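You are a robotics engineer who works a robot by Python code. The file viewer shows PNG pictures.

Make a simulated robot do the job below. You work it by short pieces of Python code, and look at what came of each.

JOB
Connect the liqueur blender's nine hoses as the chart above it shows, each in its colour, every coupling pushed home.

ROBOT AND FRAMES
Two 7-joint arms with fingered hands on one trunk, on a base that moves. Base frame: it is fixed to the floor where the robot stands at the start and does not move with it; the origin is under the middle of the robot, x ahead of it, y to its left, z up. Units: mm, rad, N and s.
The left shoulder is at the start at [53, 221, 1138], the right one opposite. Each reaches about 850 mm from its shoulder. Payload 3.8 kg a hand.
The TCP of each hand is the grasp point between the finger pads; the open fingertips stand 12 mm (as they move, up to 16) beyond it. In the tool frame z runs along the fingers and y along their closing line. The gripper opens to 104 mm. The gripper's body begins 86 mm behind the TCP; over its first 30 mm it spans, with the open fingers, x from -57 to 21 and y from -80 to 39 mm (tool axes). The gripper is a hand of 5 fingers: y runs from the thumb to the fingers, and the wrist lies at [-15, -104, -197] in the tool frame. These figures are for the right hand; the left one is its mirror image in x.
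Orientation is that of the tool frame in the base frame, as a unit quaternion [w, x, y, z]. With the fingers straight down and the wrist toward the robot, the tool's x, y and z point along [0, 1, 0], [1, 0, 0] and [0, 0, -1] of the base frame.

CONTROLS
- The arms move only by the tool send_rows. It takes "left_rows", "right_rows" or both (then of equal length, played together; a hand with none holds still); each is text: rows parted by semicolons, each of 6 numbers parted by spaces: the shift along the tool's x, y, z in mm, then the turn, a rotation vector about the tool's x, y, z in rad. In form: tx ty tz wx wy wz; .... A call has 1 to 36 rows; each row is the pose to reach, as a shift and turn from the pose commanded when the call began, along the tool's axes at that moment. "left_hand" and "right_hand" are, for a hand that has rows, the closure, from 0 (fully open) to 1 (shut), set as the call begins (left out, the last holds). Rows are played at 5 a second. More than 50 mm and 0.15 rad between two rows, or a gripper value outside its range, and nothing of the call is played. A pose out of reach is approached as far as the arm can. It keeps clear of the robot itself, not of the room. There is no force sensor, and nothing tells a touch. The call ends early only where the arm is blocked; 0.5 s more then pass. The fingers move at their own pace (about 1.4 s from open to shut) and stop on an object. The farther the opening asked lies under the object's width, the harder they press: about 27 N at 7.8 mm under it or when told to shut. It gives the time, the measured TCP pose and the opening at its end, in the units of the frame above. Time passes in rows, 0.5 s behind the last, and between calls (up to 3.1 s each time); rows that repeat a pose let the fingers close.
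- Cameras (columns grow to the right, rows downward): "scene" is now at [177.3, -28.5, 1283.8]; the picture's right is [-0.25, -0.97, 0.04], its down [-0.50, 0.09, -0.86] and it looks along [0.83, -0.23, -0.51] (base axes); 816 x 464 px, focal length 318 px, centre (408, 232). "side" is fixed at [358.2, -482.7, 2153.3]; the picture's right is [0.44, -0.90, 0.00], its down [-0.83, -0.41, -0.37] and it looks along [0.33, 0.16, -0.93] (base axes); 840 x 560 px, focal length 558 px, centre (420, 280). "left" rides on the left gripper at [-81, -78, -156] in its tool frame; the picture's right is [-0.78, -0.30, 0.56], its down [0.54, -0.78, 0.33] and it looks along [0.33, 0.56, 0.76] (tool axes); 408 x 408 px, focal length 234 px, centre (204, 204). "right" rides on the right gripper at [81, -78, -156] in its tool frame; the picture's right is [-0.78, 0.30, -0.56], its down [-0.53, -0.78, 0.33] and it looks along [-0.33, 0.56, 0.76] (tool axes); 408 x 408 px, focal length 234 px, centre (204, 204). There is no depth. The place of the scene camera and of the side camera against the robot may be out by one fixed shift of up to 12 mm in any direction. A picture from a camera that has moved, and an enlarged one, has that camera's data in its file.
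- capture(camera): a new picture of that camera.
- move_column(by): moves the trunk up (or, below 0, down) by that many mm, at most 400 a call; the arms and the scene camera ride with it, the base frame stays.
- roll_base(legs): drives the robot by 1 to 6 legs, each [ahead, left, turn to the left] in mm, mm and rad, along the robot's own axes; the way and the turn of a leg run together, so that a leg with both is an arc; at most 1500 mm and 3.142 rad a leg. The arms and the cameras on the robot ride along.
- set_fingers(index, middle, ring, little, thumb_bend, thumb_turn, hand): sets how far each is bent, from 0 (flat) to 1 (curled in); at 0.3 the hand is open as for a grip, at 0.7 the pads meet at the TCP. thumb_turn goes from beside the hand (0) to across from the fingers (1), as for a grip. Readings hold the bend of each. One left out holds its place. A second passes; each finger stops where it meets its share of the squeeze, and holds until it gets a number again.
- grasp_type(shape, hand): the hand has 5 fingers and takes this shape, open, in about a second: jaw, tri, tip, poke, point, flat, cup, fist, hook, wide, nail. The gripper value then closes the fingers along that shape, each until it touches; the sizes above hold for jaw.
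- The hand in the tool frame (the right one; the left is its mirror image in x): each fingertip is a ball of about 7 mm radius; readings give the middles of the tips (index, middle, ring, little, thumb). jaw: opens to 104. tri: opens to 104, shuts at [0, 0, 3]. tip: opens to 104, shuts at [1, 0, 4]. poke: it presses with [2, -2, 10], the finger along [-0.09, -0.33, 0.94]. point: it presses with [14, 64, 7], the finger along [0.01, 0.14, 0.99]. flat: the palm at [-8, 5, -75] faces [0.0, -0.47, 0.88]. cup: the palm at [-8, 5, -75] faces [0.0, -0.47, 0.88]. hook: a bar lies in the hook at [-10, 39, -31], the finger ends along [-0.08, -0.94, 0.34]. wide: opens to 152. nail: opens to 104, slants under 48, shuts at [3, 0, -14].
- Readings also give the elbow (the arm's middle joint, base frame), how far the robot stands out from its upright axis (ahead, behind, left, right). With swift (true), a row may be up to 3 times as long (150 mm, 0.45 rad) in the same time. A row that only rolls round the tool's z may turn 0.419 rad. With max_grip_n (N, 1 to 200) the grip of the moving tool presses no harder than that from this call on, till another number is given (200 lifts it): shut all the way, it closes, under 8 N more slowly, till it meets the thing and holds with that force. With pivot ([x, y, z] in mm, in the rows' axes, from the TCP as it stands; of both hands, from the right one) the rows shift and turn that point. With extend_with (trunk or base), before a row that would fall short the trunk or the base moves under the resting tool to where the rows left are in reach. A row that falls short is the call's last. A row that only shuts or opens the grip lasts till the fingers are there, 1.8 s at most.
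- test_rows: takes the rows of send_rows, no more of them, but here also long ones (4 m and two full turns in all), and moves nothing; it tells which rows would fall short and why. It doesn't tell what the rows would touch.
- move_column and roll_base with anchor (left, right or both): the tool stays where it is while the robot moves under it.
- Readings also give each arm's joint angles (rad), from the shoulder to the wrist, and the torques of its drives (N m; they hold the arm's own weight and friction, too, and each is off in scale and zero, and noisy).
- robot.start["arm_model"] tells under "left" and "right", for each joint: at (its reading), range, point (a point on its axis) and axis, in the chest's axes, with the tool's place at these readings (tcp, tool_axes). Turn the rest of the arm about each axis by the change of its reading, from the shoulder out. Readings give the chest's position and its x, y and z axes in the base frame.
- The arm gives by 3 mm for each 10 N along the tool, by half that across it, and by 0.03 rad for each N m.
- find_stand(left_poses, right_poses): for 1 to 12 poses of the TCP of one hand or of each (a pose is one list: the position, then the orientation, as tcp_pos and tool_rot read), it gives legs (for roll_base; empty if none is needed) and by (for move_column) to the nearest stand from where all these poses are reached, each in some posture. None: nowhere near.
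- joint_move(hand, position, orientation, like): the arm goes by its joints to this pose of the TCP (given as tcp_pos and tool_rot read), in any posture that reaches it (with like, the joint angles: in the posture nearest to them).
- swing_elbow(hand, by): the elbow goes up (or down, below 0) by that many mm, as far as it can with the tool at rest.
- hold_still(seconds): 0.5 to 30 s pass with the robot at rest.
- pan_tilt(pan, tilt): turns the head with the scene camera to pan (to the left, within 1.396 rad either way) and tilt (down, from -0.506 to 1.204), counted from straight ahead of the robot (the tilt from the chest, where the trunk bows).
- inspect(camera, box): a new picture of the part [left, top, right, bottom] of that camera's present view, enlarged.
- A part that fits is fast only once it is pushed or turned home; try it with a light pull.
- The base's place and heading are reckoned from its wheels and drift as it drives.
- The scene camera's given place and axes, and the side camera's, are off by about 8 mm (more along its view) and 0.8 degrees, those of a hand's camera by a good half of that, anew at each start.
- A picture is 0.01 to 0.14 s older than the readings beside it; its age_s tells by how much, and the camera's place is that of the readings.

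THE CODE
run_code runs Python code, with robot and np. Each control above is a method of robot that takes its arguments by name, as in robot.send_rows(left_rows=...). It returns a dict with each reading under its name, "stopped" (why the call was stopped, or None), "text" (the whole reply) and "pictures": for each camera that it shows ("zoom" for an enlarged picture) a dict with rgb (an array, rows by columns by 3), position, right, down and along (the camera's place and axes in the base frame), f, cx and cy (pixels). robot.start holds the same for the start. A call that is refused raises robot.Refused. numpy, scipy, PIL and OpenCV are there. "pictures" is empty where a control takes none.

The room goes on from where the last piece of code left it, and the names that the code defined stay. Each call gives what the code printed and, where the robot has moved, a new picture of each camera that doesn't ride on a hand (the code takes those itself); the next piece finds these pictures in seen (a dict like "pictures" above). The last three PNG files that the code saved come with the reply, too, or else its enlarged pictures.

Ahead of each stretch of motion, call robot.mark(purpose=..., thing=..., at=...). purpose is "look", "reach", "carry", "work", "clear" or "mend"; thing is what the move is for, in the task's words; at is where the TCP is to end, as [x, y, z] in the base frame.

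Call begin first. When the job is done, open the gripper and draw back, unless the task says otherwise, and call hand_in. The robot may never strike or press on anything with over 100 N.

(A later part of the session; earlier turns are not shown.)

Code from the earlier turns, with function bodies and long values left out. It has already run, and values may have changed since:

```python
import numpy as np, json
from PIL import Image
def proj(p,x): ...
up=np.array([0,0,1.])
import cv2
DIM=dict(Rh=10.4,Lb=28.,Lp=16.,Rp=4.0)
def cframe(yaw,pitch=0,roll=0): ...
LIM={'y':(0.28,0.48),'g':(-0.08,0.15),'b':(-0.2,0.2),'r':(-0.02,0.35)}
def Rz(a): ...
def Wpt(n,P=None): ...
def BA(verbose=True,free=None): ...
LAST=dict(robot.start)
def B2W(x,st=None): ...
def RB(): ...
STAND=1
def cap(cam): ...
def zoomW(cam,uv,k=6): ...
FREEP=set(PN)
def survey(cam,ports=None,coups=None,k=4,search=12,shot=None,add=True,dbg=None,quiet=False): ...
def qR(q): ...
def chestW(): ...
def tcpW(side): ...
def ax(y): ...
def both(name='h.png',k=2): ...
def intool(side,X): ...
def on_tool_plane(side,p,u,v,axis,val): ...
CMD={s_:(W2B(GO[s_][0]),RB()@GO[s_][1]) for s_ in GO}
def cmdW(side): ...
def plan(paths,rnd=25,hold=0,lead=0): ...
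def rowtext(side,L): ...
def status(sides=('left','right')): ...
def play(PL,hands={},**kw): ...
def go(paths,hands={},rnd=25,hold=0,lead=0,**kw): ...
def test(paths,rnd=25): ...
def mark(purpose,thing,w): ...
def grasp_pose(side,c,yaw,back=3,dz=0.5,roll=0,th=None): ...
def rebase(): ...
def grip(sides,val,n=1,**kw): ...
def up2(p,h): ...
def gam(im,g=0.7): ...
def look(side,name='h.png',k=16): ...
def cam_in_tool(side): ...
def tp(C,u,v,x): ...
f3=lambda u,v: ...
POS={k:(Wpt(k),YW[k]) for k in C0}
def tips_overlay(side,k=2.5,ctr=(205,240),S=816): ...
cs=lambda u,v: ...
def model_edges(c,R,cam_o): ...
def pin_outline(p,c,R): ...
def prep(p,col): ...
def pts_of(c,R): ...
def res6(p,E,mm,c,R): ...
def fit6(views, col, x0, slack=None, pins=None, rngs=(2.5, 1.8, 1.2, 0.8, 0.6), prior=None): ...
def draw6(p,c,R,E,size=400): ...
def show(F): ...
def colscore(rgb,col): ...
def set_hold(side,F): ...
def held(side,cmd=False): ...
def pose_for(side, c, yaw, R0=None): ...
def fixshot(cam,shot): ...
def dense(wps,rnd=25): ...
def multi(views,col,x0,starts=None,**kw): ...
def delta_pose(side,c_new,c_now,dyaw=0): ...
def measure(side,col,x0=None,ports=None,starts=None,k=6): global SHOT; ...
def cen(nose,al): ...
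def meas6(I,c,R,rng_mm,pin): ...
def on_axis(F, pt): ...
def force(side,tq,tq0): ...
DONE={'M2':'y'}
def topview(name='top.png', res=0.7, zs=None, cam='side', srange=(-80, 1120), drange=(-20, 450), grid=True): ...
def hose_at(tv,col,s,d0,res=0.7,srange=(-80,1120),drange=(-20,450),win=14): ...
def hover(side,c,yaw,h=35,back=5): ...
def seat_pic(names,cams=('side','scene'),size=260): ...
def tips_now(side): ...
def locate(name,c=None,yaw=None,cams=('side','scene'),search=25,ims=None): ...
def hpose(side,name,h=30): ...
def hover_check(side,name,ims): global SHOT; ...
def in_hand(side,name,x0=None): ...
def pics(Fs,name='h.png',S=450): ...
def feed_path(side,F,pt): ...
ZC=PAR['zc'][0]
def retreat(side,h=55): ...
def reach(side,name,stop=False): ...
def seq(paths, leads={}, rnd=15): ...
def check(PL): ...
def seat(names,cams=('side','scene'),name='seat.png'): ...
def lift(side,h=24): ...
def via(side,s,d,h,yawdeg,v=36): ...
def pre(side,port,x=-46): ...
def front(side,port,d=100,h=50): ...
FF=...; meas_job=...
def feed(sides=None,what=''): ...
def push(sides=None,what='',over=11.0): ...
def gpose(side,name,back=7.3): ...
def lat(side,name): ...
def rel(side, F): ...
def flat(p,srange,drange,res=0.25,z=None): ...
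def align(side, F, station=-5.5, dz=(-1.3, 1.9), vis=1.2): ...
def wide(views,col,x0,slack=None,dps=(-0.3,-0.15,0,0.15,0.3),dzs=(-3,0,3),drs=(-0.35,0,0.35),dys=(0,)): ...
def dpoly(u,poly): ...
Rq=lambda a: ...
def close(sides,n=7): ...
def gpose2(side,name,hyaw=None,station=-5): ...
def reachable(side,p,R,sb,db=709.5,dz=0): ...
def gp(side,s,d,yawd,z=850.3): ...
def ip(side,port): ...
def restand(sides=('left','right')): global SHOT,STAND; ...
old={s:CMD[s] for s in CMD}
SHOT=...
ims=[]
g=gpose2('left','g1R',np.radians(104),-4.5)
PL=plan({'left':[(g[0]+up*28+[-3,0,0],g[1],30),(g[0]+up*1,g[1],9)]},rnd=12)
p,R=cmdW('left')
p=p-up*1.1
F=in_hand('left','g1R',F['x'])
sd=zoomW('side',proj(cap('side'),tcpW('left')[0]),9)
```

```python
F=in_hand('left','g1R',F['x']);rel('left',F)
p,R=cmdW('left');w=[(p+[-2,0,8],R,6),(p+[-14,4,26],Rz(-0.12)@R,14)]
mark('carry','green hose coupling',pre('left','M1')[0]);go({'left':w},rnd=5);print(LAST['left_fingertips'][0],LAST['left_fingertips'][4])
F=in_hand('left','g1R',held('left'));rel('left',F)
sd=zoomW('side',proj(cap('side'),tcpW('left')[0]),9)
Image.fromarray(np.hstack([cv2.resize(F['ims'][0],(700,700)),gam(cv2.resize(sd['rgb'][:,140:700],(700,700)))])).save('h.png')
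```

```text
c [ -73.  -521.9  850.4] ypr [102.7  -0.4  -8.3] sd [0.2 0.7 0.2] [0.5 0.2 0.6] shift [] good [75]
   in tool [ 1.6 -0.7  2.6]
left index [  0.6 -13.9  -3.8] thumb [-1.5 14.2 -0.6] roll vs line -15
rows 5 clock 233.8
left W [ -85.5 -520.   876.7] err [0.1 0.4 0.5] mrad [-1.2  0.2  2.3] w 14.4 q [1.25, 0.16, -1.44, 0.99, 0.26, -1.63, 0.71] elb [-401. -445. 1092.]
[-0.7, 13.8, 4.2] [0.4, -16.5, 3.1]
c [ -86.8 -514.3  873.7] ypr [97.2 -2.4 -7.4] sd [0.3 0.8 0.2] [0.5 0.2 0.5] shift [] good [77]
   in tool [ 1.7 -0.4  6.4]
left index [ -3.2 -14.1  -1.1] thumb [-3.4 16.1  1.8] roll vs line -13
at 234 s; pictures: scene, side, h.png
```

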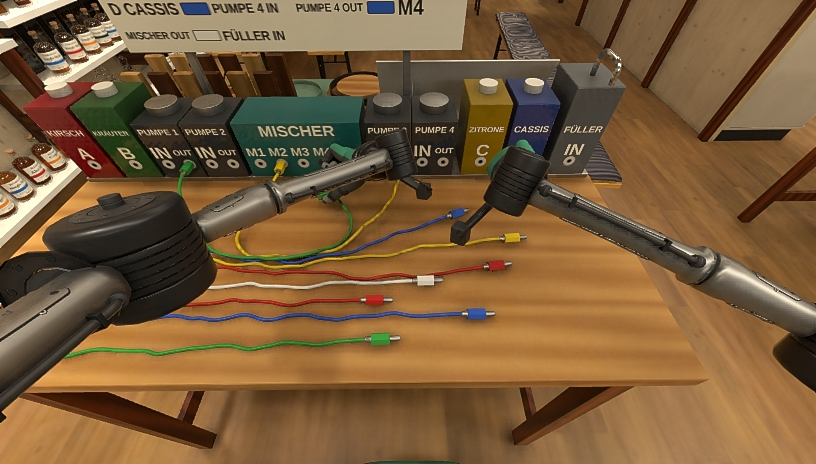

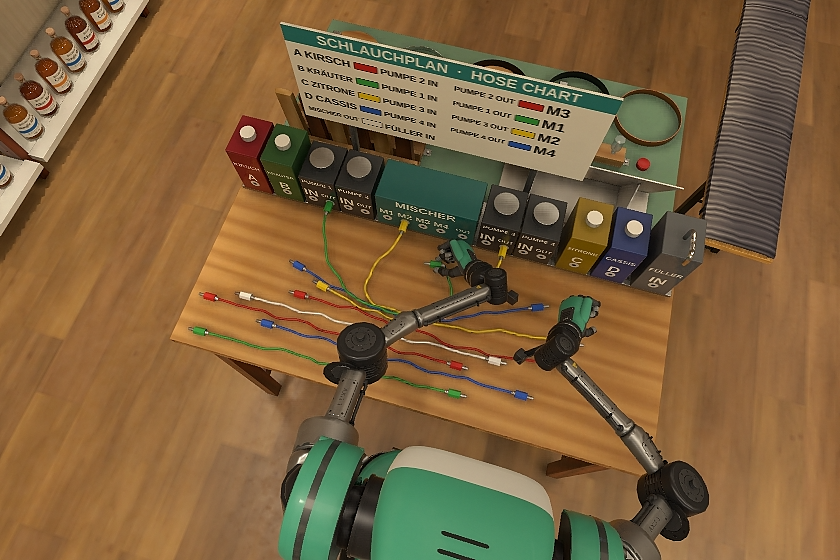

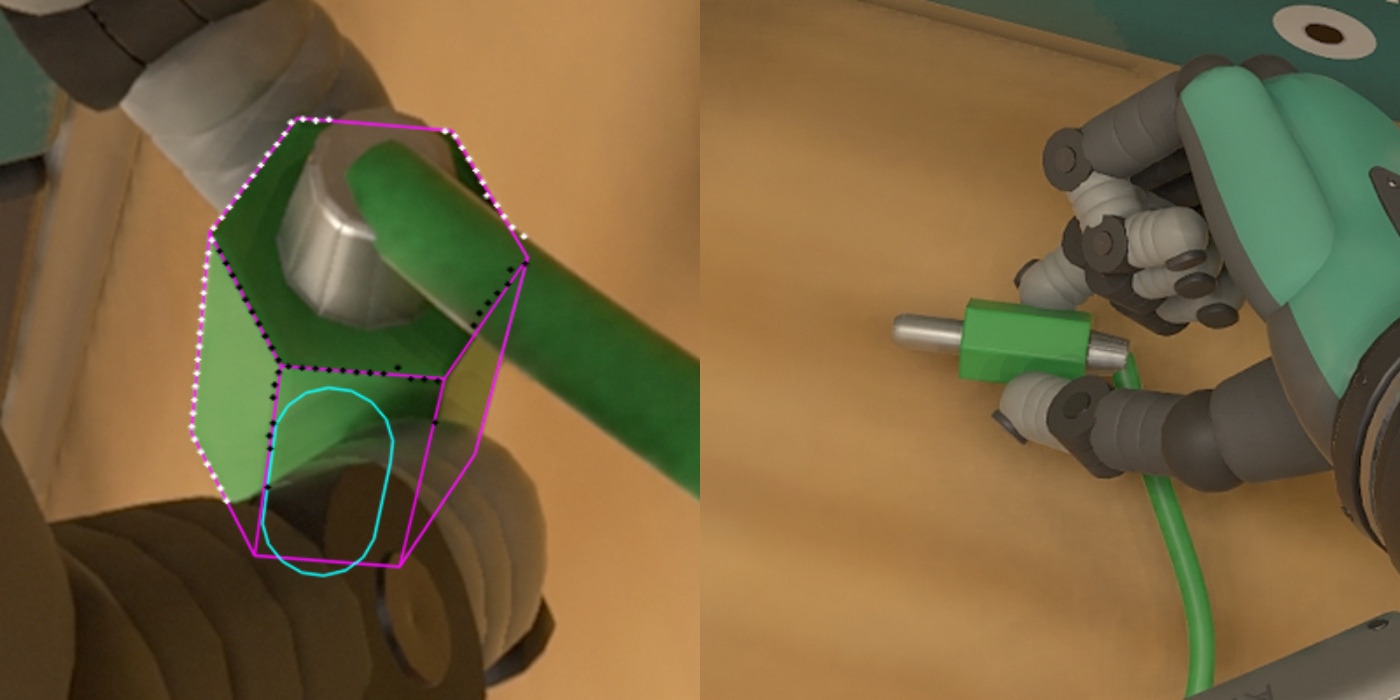

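```python
JOB={'left':('M1','g')}
w=[via('left',475,108,60,62,26),via('left',405,104,68,20,26),front('left','M1',80,60),pre('left','M1')]
PL=plan({'left':w},rnd=22)
if check(PL):
    mark('carry','green hose coupling',w[-1][0]);play(PL);print(LAST['left_fingertips'][0],LAST['left_fingertips'][4]);meas_job();rel('left',FF['left'])
```

```text
24 rows: every row is in reach
rows 24 clock 239.4
left W [ -52.2 -363.4  892. ] err [-0.4 -0.2 -0.7] mrad [ 1.8 -6.8  2.3] w 12.9 q [1.26, 1.0, -1.44, 1.19, 2.35, -0.61, -2.27] elb [-501. -234. 1134.]
[-1.4, 13.1, 3.9] [-0.3, -15.0, 3.6]
left ['2O', 'M4', 'MO', '3I', '4O', 'C', 'D', 'F'] [ 0.4 -0.1  1.   0.   2.8 -1.2] c [ -61.1 -360.   890. ] ypr [-8.4 -4.5 -3. ] sd [0.7 0.3 0.3] [0.5 0.6 0.9] shift [] good [46]
   in tool [-7.5 -3.4 -5.1]
   M1 centre-port [-61.1   2.8  -0.7] nose [-35.4  -1.   -2.8] on axis [-57.7   1.2  -1.8]
left index [ 13.2 -14.6  -1.2] thumb [ 9.4 13.2  0.8] roll vs line -7
at 239 s; pictures: scene, side, h.png
```

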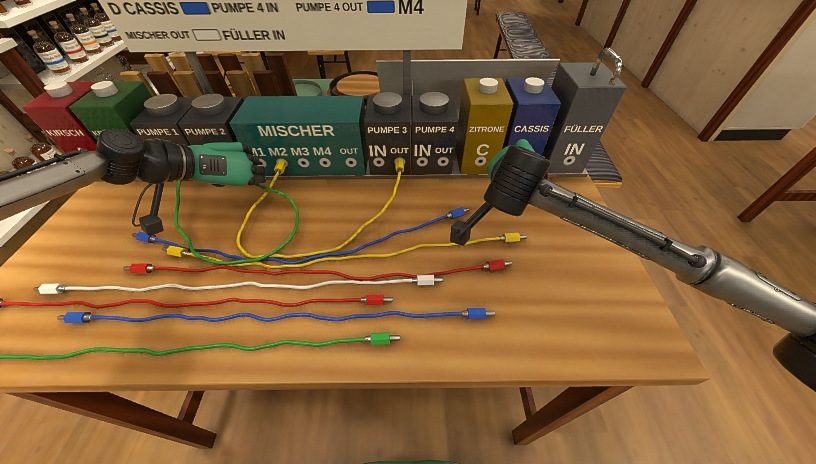

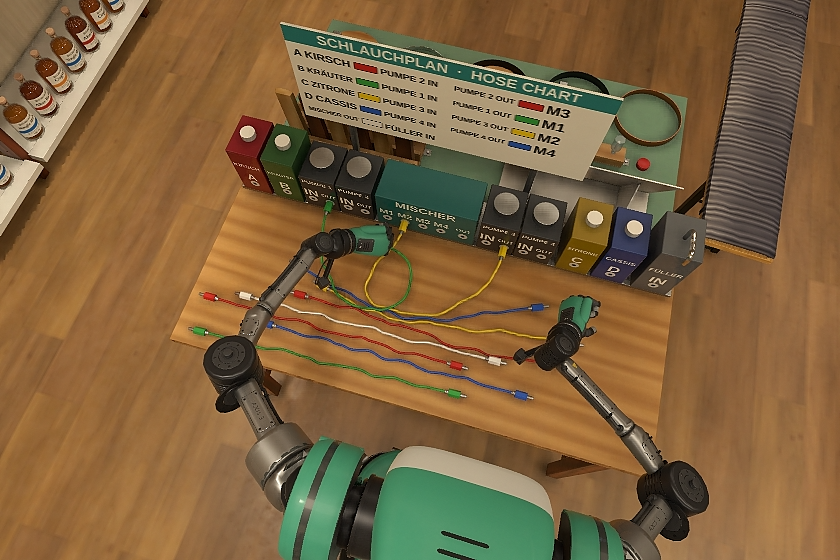

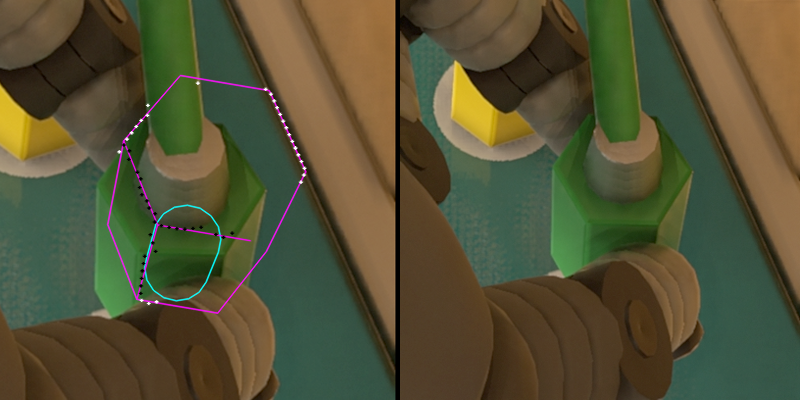

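```python
z=FF['left']['z'];t,R=tcpW('left');x0=np.r_[t+R@np.array([1.7,-1,6.4]),0,0,-0.3]
sd=zoomW('side',proj(cap('side'),x0[:3]),12);sc=zoomW('scene',proj(cap('scene'),x0[:3]),9)
F=wide([z],'g',x0,dzs=(-2,0,2),dps=(-0.15,0,0.15,0.3),drs=(-0.25,0,0.25),dys=(-0.1,0,0.1));F['z']=z;show(F);rel('left',F);print(intool('left',F['c']),F['c']-Wpt('M1'))
Image.fromarray(np.hstack([cv2.resize(F['ims'][0],(560,560)),gam(sd['rgb'][:,140:700]),gam(cv2.resize(sc['rgb'][:,176:640],(560,560)))])).save('h.png')
```

```text
c [ -61.8 -360.   893.1] ypr [-20.6  13.2  -8.2] sd [0.7 0.3 0.3] [0.3 0.6 0.5] shift [] good [58]
left index [ 14.9 -11.2  -9. ] thumb [ 6.3 15.1 -4.6] roll vs line -18
[-5.7 -3.5 -7.8] [-61.8   2.8   2.4]
at 239 s; pictures: h.png
```

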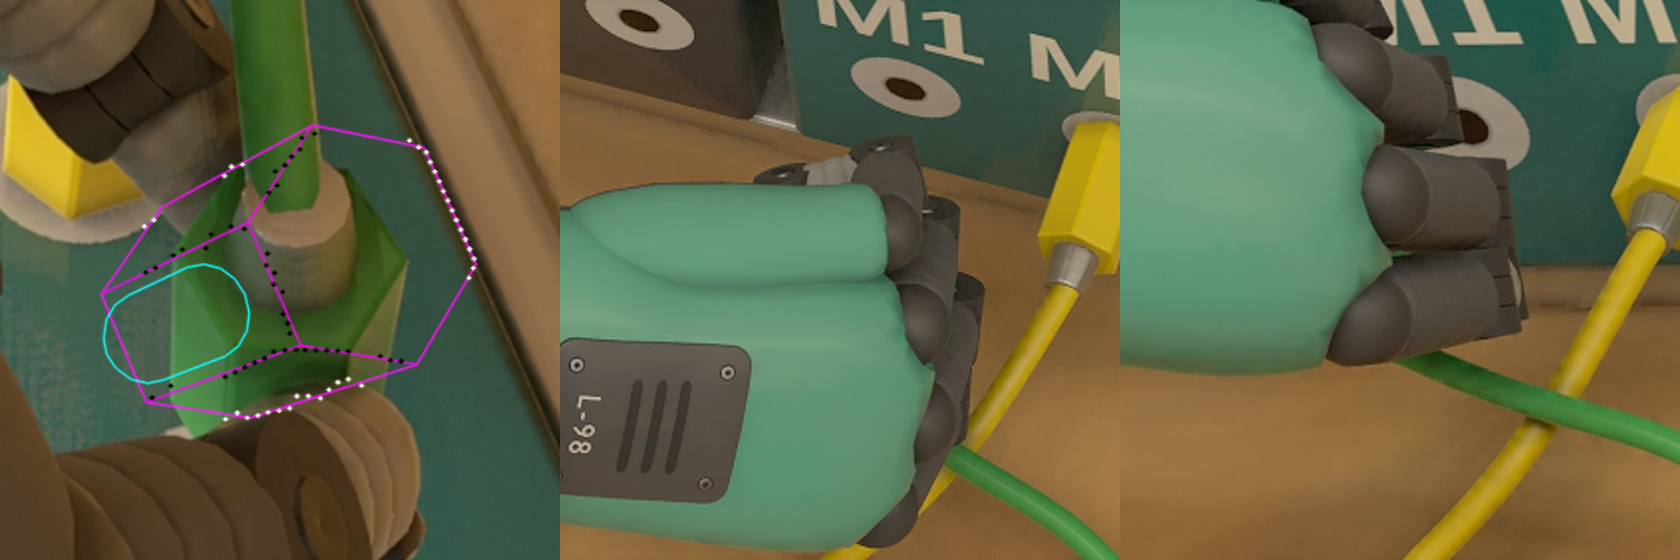

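```python
print(DIM)
for u,v in[(230,235),(170,200),(160,240),(280,185),(100,220),(250,80),(210,60),(330,250)]: print((u,v),z['rgb'][v-2:v+3,u-2:u+3].reshape(-1,3).mean(0))
```

```text
{'Rh': 9.46, 'Lb': 28.4, 'Lp': 16.0, 'Rp': 4.0}
(230, 235) [17.4 38.4  8.3]
(170, 200) [40.5 84.5 35.2]
(160, 240) [ 45.7 105.8  43.5]
(280, 185) [33.1 54.3 11.5]
(100, 220) [34.4 62.3 46.9]
(250, 80) [25.7 45.4 31.1]
(210, 60) [27.9 61.6 14. ]
(330, 250) [28.  52.1 38.6]
at 239 s; pictures: none, as the robot has not moved
```

```python
print(LIM)
_colscore2=colscore
def colscore(rgb,col):
    sc=_colscore2(rgb,col)
    if col=='g':
        x=rgb.astype('f4');sc=sc*np.clip((0.62-(x[...,2]+1)/(x[...,1]+2))/0.12,0,1)
    return sc
F=wide([z],'g',x0,dzs=(-2,0,2),dps=(-0.15,0,0.15),drs=(-0.25,0,0.25),dys=(0,));F['z']=z;show(F);rel('left',F);print(intool('left',F['c']),F['c']-Wpt('M1'),F['c']+26*F['R'][:,0]-Wpt('M1'))
pics([F],S=600)
```

```text
{'y': (0.28, 0.48), 'g': (-0.08, 0.15), 'b': (-0.2, 0.2), 'r': (-0.02, 0.35)}
c [ -45.7 -362.3  890. ] ypr [  1.2  -4.2 -10.8] sd [0.6 0.3 0.2] [0.5 0.3 0.8] shift [] good [66]
left index [ -4.6 -13.9  -2.6] thumb [-3.8 14.1 -0.2] roll vs line -16
[ 2.8 -1.   6.2] [-45.7   0.4  -0.7] [-19.8   0.9  -2.6]
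at 239 s; pictures: h.png
```

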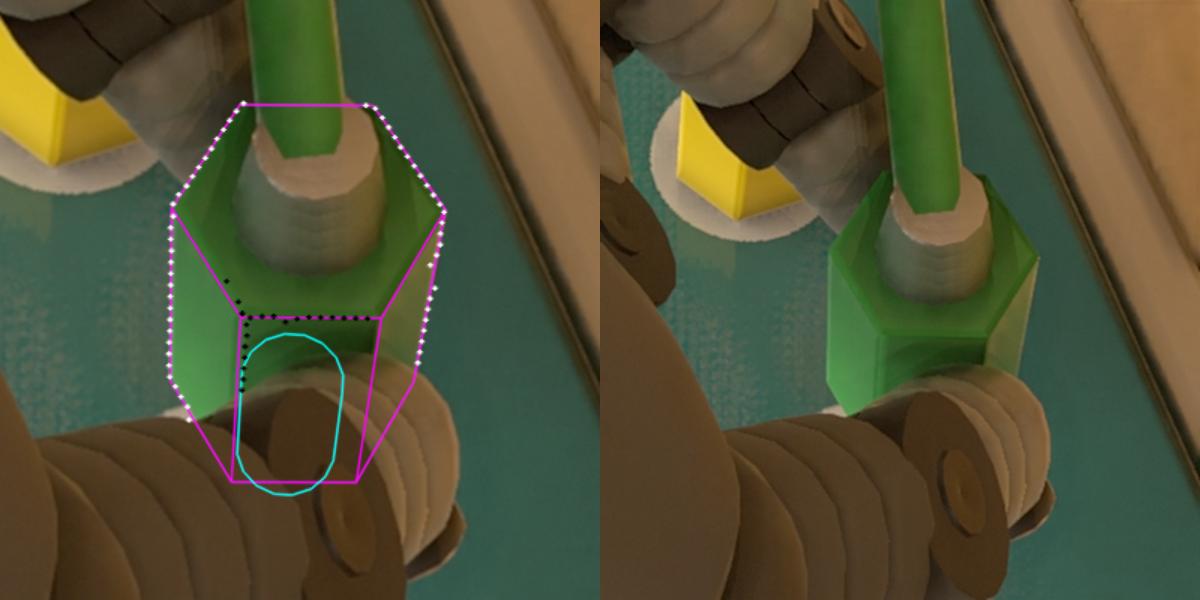

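```python
def feed_path(side,F,pt):
    cn=F['c'];al=F['x'][4];dyw=-F['x'][3]
    cen=lambda nose,a:pt+[nose-26*np.cos(a),0,-26*np.sin(a)]
    ws=[(*delta_pose(side,cen(-7,al),cn,dyw),8),(*delta_pose(side,cen(0.5,al),cn,dyw),3.5)]
    if abs(al)>0.12: return ws+[(*delta_pose(side,cen(2,al/2),cn,dyw),3),(*delta_pose(side,cen(3,0),cn,dyw),3)]
    return ws+[(*delta_pose(side,cen(2.5,al/2),cn,dyw),3)]
FF['left']=F;set_hold('left',F)
feed(what='green hose coupling into M1');rel('left',FF['left'])
```

```text
rows 5 clock 240.8
left W [ -30.9 -363.7  896.9] err [-1.3 -0.1  2.5] mrad [ 1.7 -5.6  3. ] w 13.5 q [1.29, 0.91, -1.45, 1.04, 2.4, -0.68, -2.33] elb [-483. -253. 1133.]
left [-1.4, 13.1, 3.9] [-1.4, -14.8, 3.2]
left ['2O', 'M4', 'MO', '3I', '4O', 'C', 'F'] [-0.5  0.5  0.7 -1.8 -2.2  1.7] c [ -27.8 -362.1  893.2] ypr [  1.2  -3.5 -14.9] sd [0.7 0.3 0.2] [0.6 0.3 0.6] shift [] good [74]
   in tool [-0.7 -1.4  4.8]
   M1 centre-port [-27.8   0.6   2.5] nose [-1.9  1.2  0.9] on axis [-24.3  -1.    1.5]
left index [ -1.6 -14.5  -0.7] thumb [-1.2 13.4  1.1] roll vs line -19
at 241 s; pictures: scene, side, h.png
```

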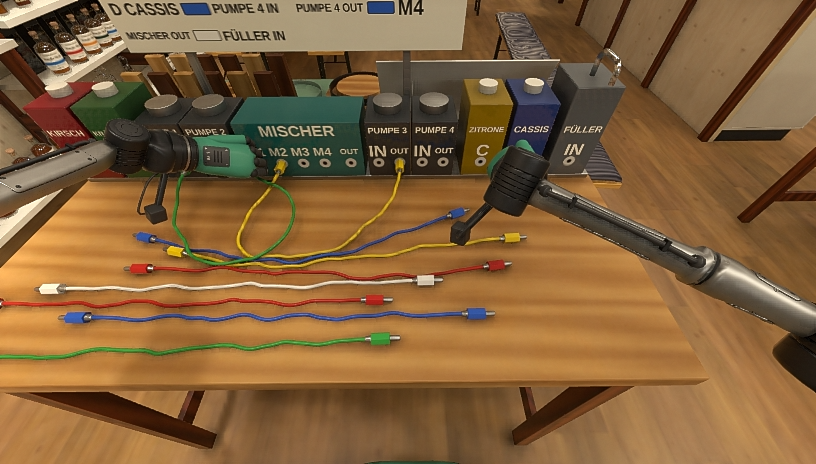

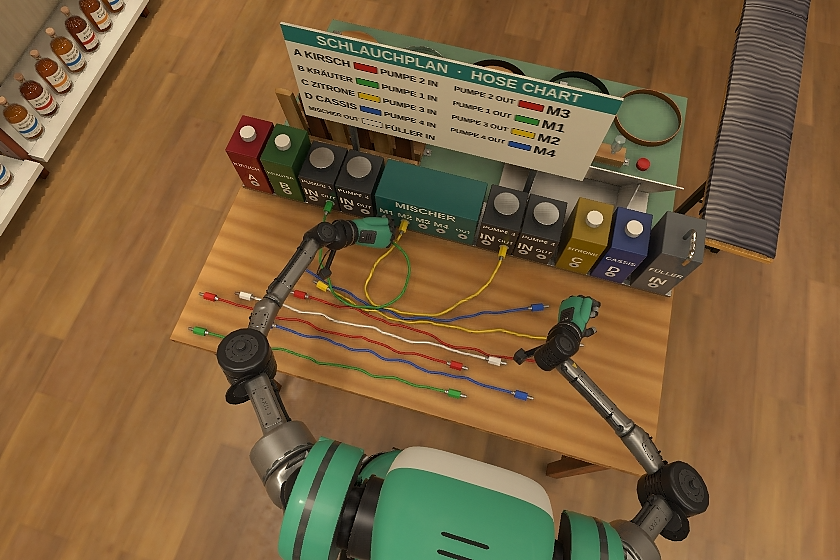

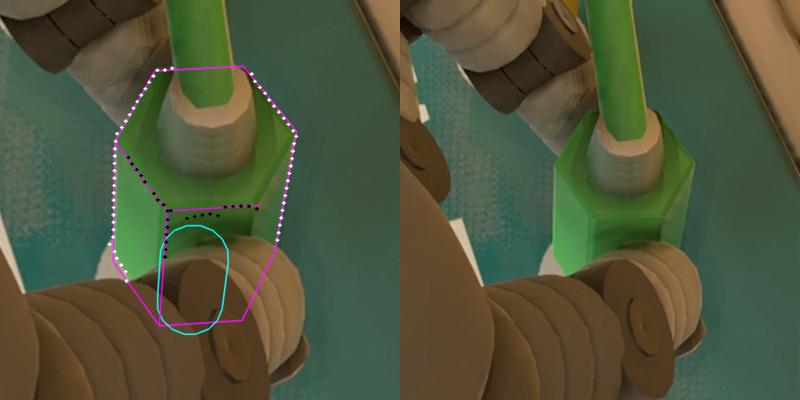

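```python
pt=Wpt('M1');sd=zoomW('side',proj(cap('side'),pt+[-20,0,0]),12);sc=zoomW('scene',proj(cap('scene'),pt+[-20,0,0]),9);zl=zoomW('left',(204,246),3)
F=FF['left'];F=wide([F['z']],'g',F['x'],dzs=(-1.5,0,1.5),dps=(-0.08,0,0.08),drs=(-0.1,0,0.1));show(F);print(F['c']-pt,F['c']+26*F['R'][:,0]-pt)
Image.fromarray(np.hstack([gam(up2(zl,560)),gam(sd['rgb'][:,140:700]),gam(cv2.resize(sc['rgb'][:,176:640],(560,560)))])).save('h.png')
print(LAST['left_joint torques'],LAST['chest position'],LAST['left_tcp_pos'])
```

```text
c [ -27.  -362.7  892.9] ypr [  0.7  -4.  -13.6] sd [0.6 0.3 0.2] [0.5 0.3 0.8] shift [] good [70]
[-27.    0.1   2.2] [-1.1  0.4  0.4]
[12.42, 2.81, 9.37, 0.26, 0.61, 1.17, -0.23] [284.0, -556.2, 1206.1] [904.9, -128.9, 896.9]
at 241 s; pictures: h.png
```

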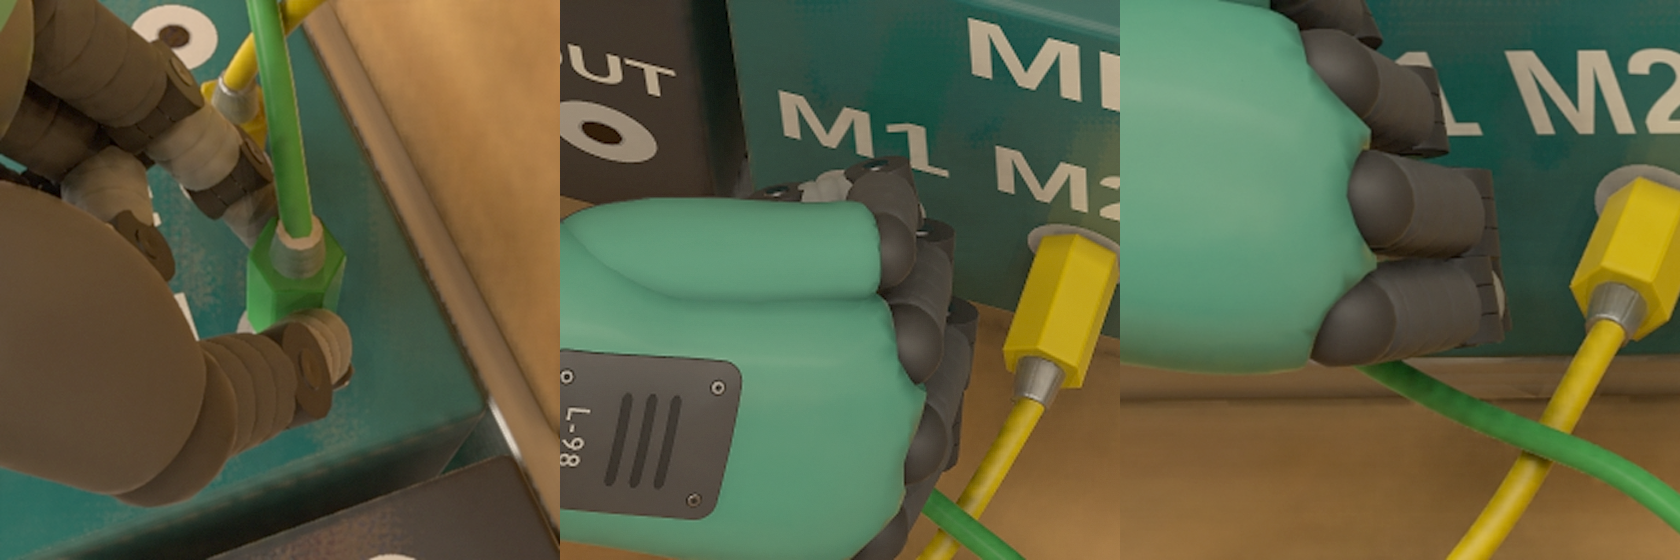

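```python
F['z']=FF['left']['z'];FF['left']=F;set_hold('left',F)
push(what='green hose coupling home in M1');rel('left',FF['left'])
```

```text
rows 7 clock 242.5
left W [ -16.5 -365.   894.8] err [-9.1 -1.4  2.6] mrad [ 0.5  5.5 -6.5] w 13.0 q [1.29, 0.81, -1.43, 0.88, 2.4, -0.75, -2.37] elb [-464. -271. 1128.]
left force [22.  -1.3 -4.6] [-0.7, 9.2, 3.1] [-4.1, -14.1, 3.3]
rows 2 clock 243.2
left W [ -17.9 -364.7  893.9] err [ 0.1 -1.1  1.7] mrad [ 0.1 -0.9 -2.2] w 12.2 q [1.28, 0.85, -1.42, 0.94, 2.39, -0.72, -2.36] elb [-468. -263. 1129.]
left ['2O', 'M3', 'M4', 'MO', '3I', '4O', 'C', 'D', 'F'] [-0.5 -0.7  1.  -0.1  0.5  2.1] c [ -15.2 -362.6  890.8] ypr [  1.2   0.5 -25.2] sd [0.7 0.5 0.3] [0.9 0.5 0.6] shift [] good [73]
   in tool [-0.6 -2.   4.1]
   M1 centre-port [-15.2   0.1   0.1] nose [10.8  0.7  0.3] on axis [-14.9  -0.    0. ]
left index [ -1.3 -11.2   0.1] thumb [-1.7 11.9 -1.3] roll vs line -22
at 243 s; pictures: scene, side, h.png
```

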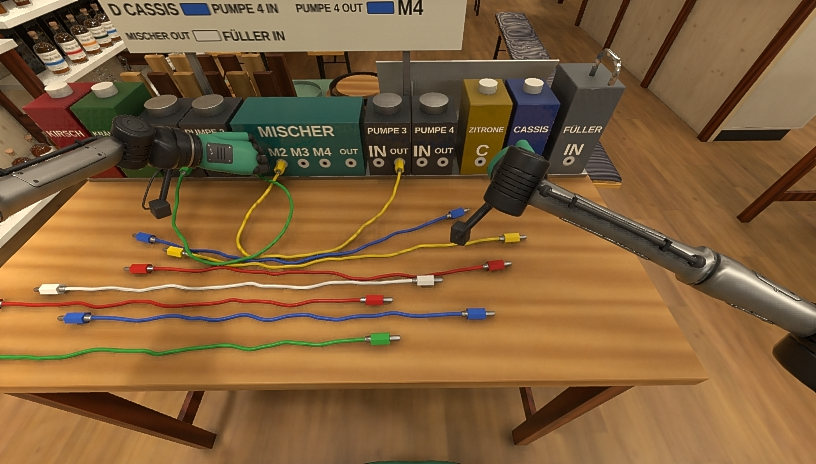

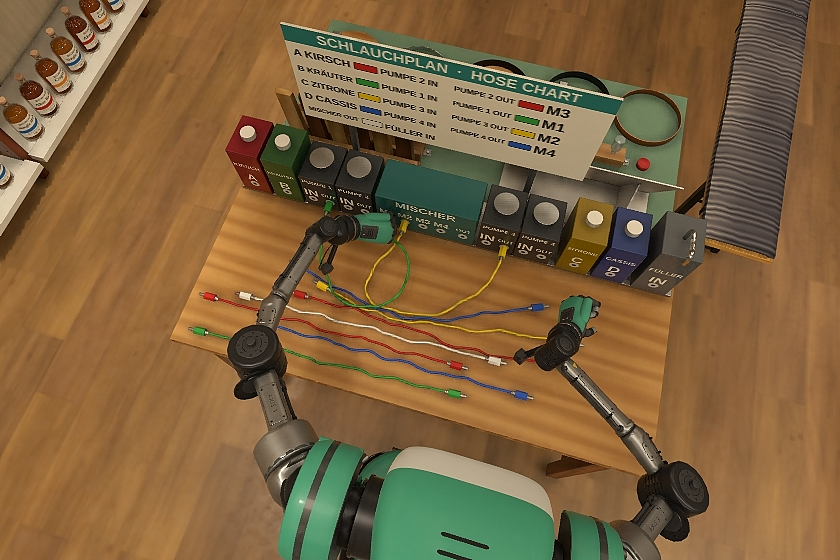

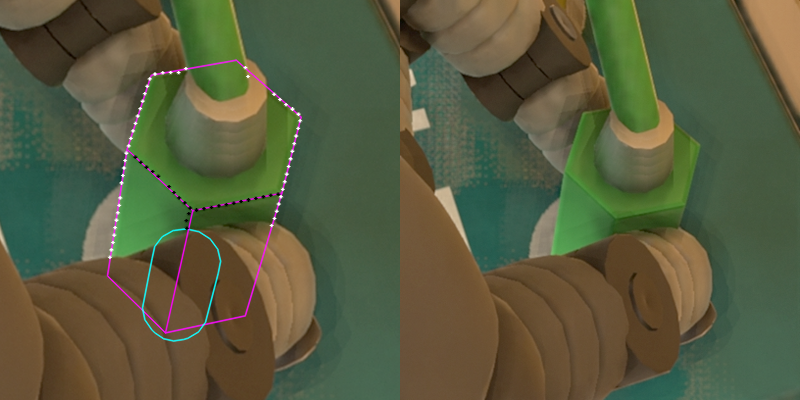

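```python
DONE['M1']='g';FREEP.discard('M1')
a=topview(res=0.7,srange=(60,960),drange=(-20,330));b=topview(res=0.7,srange=(60,960),drange=(-20,330),cam='scene')
Image.fromarray(np.vstack([a,b])).save('top.png')
```

```text
at 243 s; pictures: top.png
```

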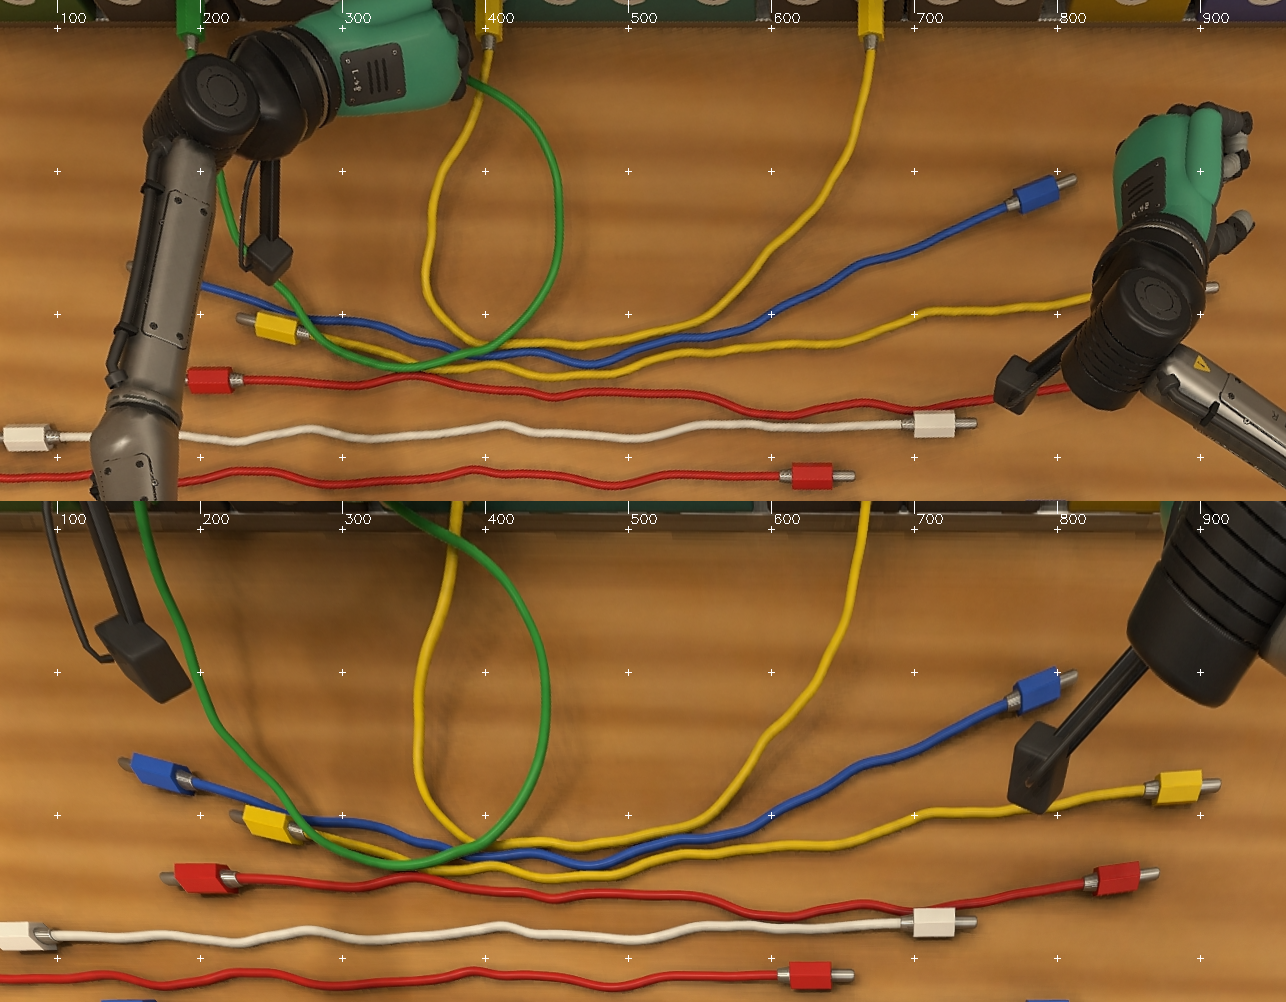

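```python
ims=[]
locate('b1L',[-171,-172,ZC],np.radians(72),cams=('scene',),ims=ims);locate('b1R',[-115,-785,ZC],np.radians(-66),ims=ims)
Image.fromarray(np.hstack(ims)).save('h.png')
def down(g,h=30,v=40,stop=1.0): a=g[1][:,2]*[1,1,0];return [(g[0]+up*h-5*a,g[1],v),(g[0]+up*stop,g[1],9)]
gL=gpose2('left','b1L');gR=gpose2('right','b1R')
wl=retreat('left')+[(np.array([-150,-215,935.]),Rz(-0.3)@gL[1],40)]+down(gL)
PL=seq({'left':wl,'right':down(gR)},leads={'left':2});check(PL)
```

```text
b1L scene [-174.8 -179.3  848.9] 74.8 [145]
b1R side [-117.3 -784.3  848.9] -67.6 [178]
b1R scene [-116.5 -784.2  848.9] -68.3 [148]
20 rows: every row is in reach
at 243 s; pictures: scene, side, h.png
```

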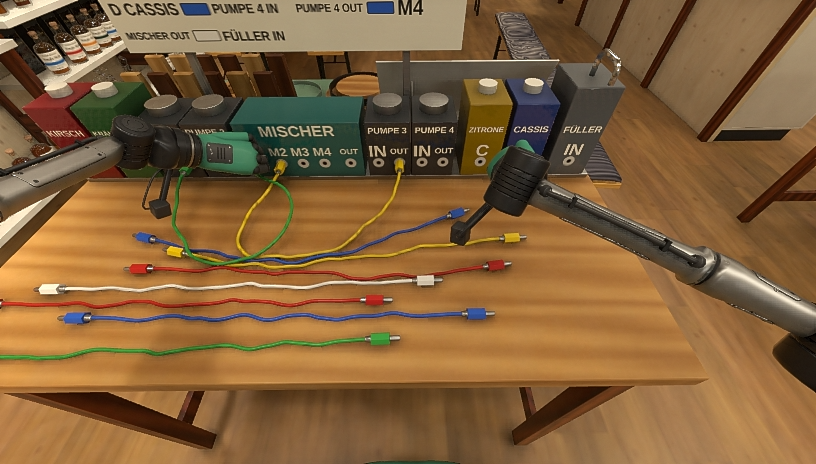

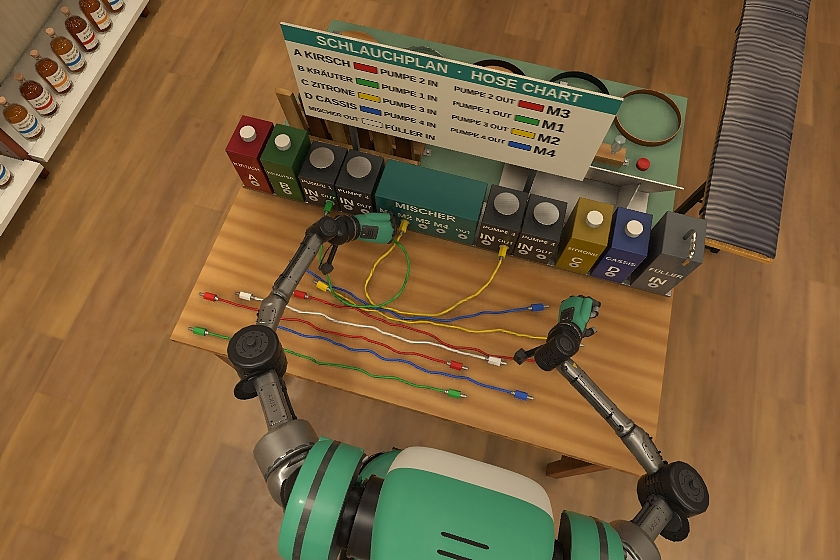

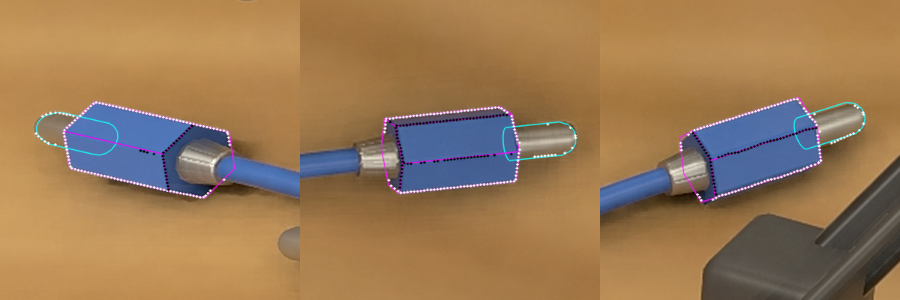

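```python
OPEN=1-30/104
def release(sides,what,h=55):
    ws={s:retreat(s,h) for s in sides};mark('clear',what,ws[sides[0]][-1][0]);return go(ws,{s:OPEN for s in sides},rnd=12,lead=2)
def inspect_grip(items,name='h.png',x0s={}):
    row1=[];row2=[]
    for s,n in items.items():
        F=in_hand(s,n,x0s.get(s));rel(s,F);FF[s]=F
        sd=zoomW('side',proj(cap('side'),tcpW(s)[0]),9);row1+=[cv2.resize(F['ims'][0],(420,420)),gam(cv2.resize(sd['rgb'][:,140:700],(420,420)))]
    Image.fromarray(np.hstack(row1)).save(name)
release(['left'],'green hose coupling in M1')
PL=seq({'left':[(np.array([-150,-215,935.]),Rz(-0.3)@gL[1],40)]+down(gL),'right':down(gR)})
mark('reach','blue hose couplings',gL[0]);play(PL)
inspect_grip({'left':'b1L','right':'b1R'})
```

```text
rows 8 clock 246.1
left W [ -83.9 -348.4  946.6] err [-0.9  0.2 -0.6] mrad [ 2.6 -3.2  3.5] w 31.9 q [1.48, 1.21, -1.66, 1.54, 2.05, -0.42, -1.75] elb [-545. -200. 1178.]
rows 15 clock 249.5
left W [-175.  -185.7  851.3] err [ 1.1  0.9 -0. ] mrad [-4.4 -5.3 -3.1] w 31.9 q [1.39, 1.3, -1.85, 1.7, 0.2, -0.83, 0.66] elb [-569. -194. 1168.]
right W [-119.7 -778.5  852.1] err [-0.1 -1.2  1.1] mrad [-0.9 -3.5 -3. ] w 32.0 q [0.93, 0.28, -1.22, 1.44, -0.1, -1.46, 0.39] elb [-453. -957. 1020.]
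c [-175.4 -178.6  849.6] ypr [74.7  0.1 -0.4] sd [0.3 0.4 0.1] [0.2 0.2 0.5] shift [] good [91]
   in tool [ 3.3 -2.2  6.1]
left index [ -4.1 -24.3  -1.7] thumb [-4.8 21.4  1.4] roll vs line -4
c [-118.2 -784.2  848.4] ypr [-67.6   0.2   0.2] sd [0.4 0.4 0.1] [0.2 0.2 0.5] shift [] good [89]
   in tool [-1.2 -0.6  6.8]
right index [-2.2 22.8  0.2] thumb [ -3.8 -22.3   2.9] roll vs line 4
at 250 s; pictures: scene, side, h.png
```

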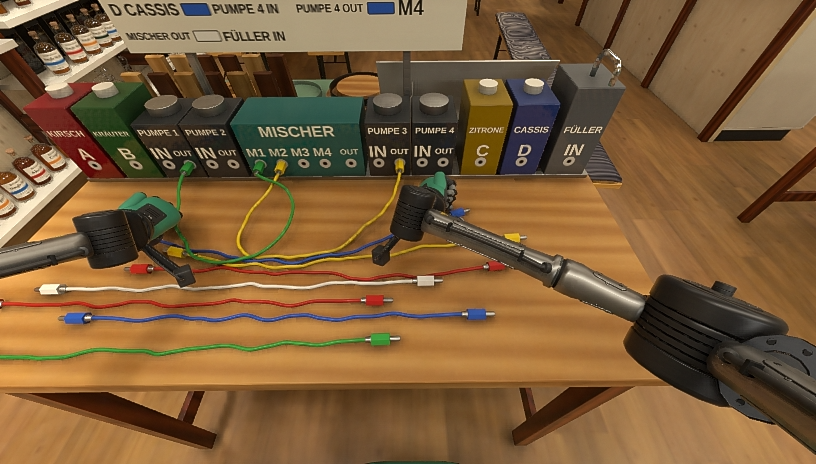

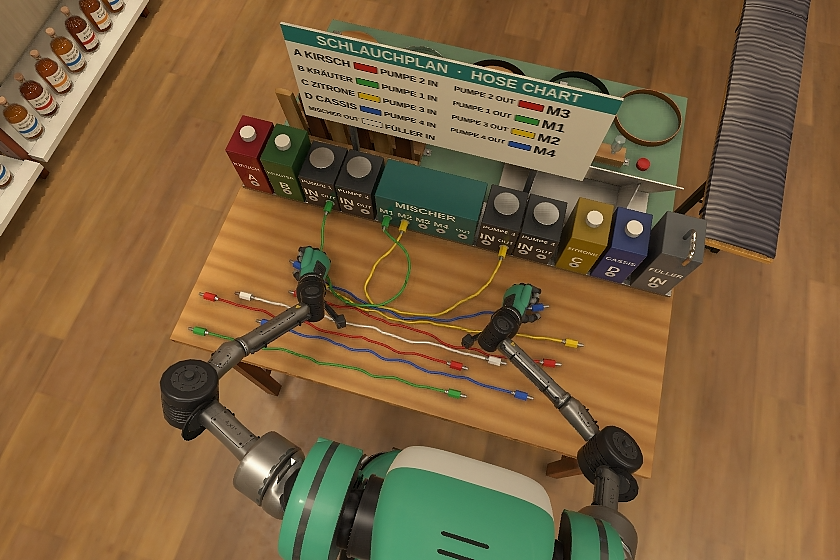

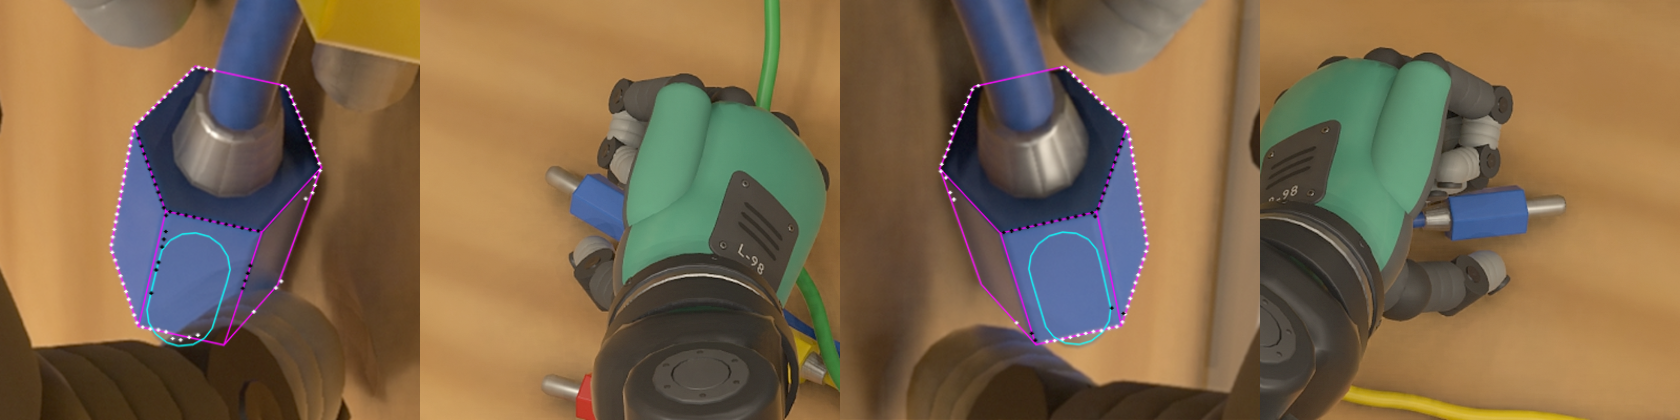

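```python
IDXH={'left':-1.8,'right':-2.2}
def settle(side,F,station=-4.8):
    t,R=tcpW(side);T=[t+R@np.array(LAST[side+'_fingertips'][i]) for i in(0,4)];Q=cframe(F['x'][3]);L=[Q.T@(x-F['c']) for x in T];m=(L[0]+L[1])/2
    d=Q@np.array([station-m[0],-m[1],np.clip(IDXH[side]-L[0][2],-4,1)]);p,Rc=cmdW(side);print(side,'trim',d);return p+d,Rc
def pinch(items,n=7):
    PL={s:[settle(s,FF[s])]*n for s in items};play(PL,{s:1.0 for s in items},max_grip_n=7)
    for s in items: print(s,LAST[s+'_fingertips'][0],LAST[s+'_fingertips'][4])
    inspect_grip(items,x0s={s:FF[s]['x'] for s in items})
IT={'left':'b1L','right':'b1R'};pinch(IT)
```

```text
left trim [-1.5  0.  -0.1]
right trim [-0.9  1.5 -2.4]
rows 7 clock 251.4
left W [-177.4 -186.9  851.2] err [ 0.1 -0.3 -0. ] mrad [-4.4 -5.3 -3.1] w 12.2 q [1.38, 1.3, -1.85, 1.71, 0.2, -0.83, 0.66] elb [-571. -191. 1168.]
right W [-123.2 -776.3  850.5] err [-2.7 -0.6  1.9] mrad [ 0.2 -2.1 -3.4] w 11.1 q [0.93, 0.28, -1.22, 1.44, -0.1, -1.46, 0.39] elb [-453. -962. 1019.]
left [-0.8, 12.0, 4.6] [0.3, -16.2, 3.5]
right [-0.2, 13.0, 5.8] [-0.4, -14.2, 2.8]
c [-176.1 -178.1  849.7] ypr [74.1  0.1 -6.1] sd [0.5 0.5 0.2] [0.5 0.2 0.7] shift [] good [67]
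   in tool [ 4.9 -0.9  7.5]
left index [ -5.9 -12.9  -2.7] thumb [-6.2 15.2 -0.1] roll vs line -11
c [-117.5 -784.1  849.2] ypr [-66.    0.1   7.8] sd [0.6 0.5 0.2] [0.5 0.2 0.8] shift [] good [67]
   in tool [-5.4  2.4  7.7]
right index [-4.6 10.7 -3. ] thumb [ -7.5 -16.3   0.3] roll vs line 15
at 251 s; pictures: scene, side, h.png
```

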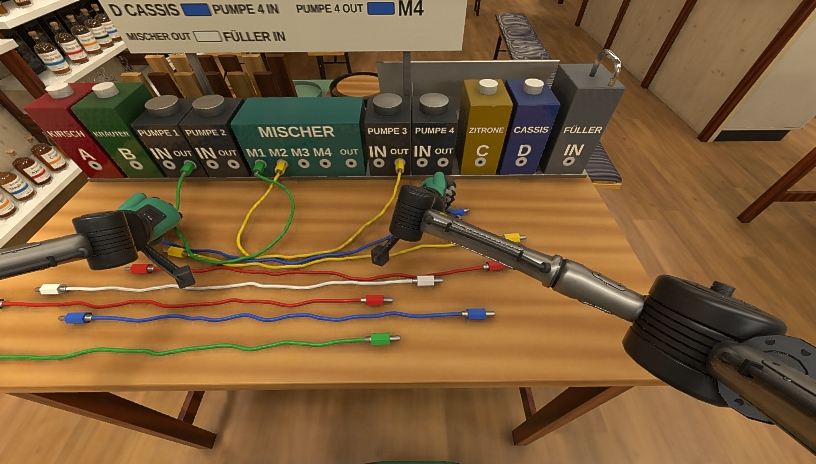

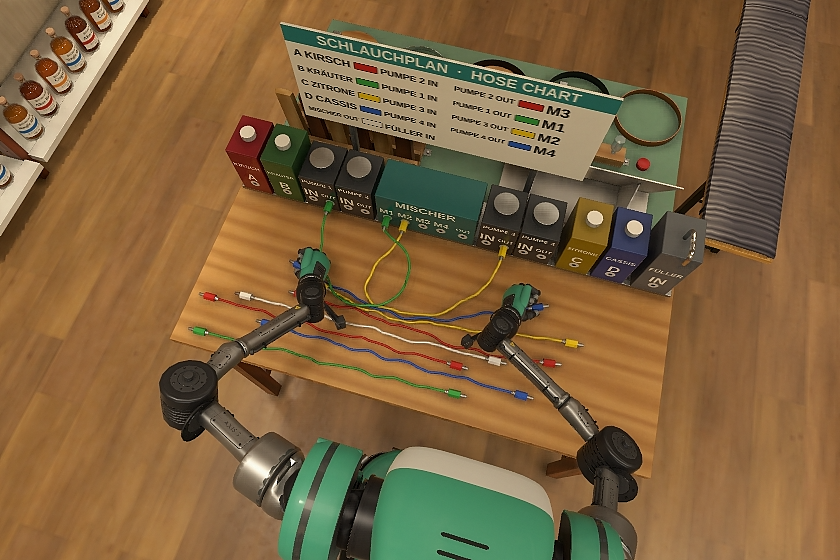

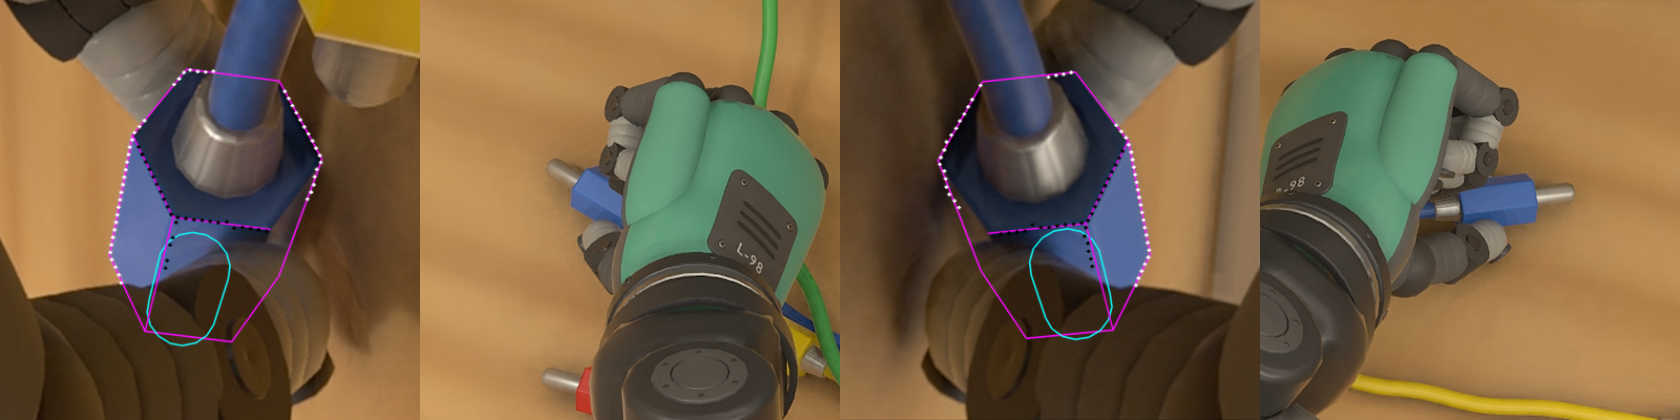

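```python
def lift0(side): p,R=cmdW(side);return (p+up*9,R,7)
JOB={'left':('M4','b'),'right':('4O','b')}
wl=[lift0('left'),via('left',188,200,32,74,18),via('left',215,265,55,68,26),via('left',275,300,80,55,26)]
wr=[lift0('right'),via('right',778,122,32,-62,10),via('right',770,125,50,-48,10)]
PL=plan({'left':wl,'right':wr},rnd=15)
if check(PL):
    mark('carry','blue hose',pre('left','M4')[0]);play(PL)
    for s in JOB: print(s,LAST[s+'_fingertips'][0],LAST[s+'_fingertips'][4])
    inspect_grip(IT,x0s={s:held(s) for s in IT});topview(srange=(60,960),drange=(-20,400))
```

```text
12 rows: every row is in reach
rows 12 clock 254.3
left W [-305.1 -284.   931.2] err [-0.9 -1.1  0.9] mrad [ 2.4 -6.6  4. ] w 10.8 q [1.35, 1.81, -1.78, 2.43, 0.12, -0.8, 0.43] elb [-714. -172. 1209.]
right W [-133.9 -765.1  901.4] err [-1.1 -0.7  1.2] mrad [ 1.3 -1.7 -1.7] w 12.5 q [0.96, 0.47, -1.22, 1.74, 0.04, -1.34, 0.19] elb [ -459. -1011.  1036.]
left [0.0, 10.3, 3.9] [-1.0, -15.7, 2.3]
right [-0.4, 14.0, 4.3] [0.6, -15.1, 3.1]
c [-302.5 -276.9  933.3] ypr [ 44.3  20.2 -36.8] sd [1.9 1.2 0.9] [1.4 1.6 1.5] shift [] good [31]
   in tool [ 6.5 -1.9  4.1]
left index [ -3.6 -12.7  -4.1] thumb [-9.7 12.4 -0.5] roll vs line 15
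c [-126.5 -769.8  900.2] ypr [-38.8   5.1  36.1] sd [3.6 2.  1. ] [0.3 0.8 1.1] shift [] good [25]
   in tool [-4.8  2.7  6.9]
right index [-2.9 12.  -1.7] thumb [ -9.8 -16.2   0.2] roll vs line -20
at 254 s; pictures: scene, side, h.png, top.png
```

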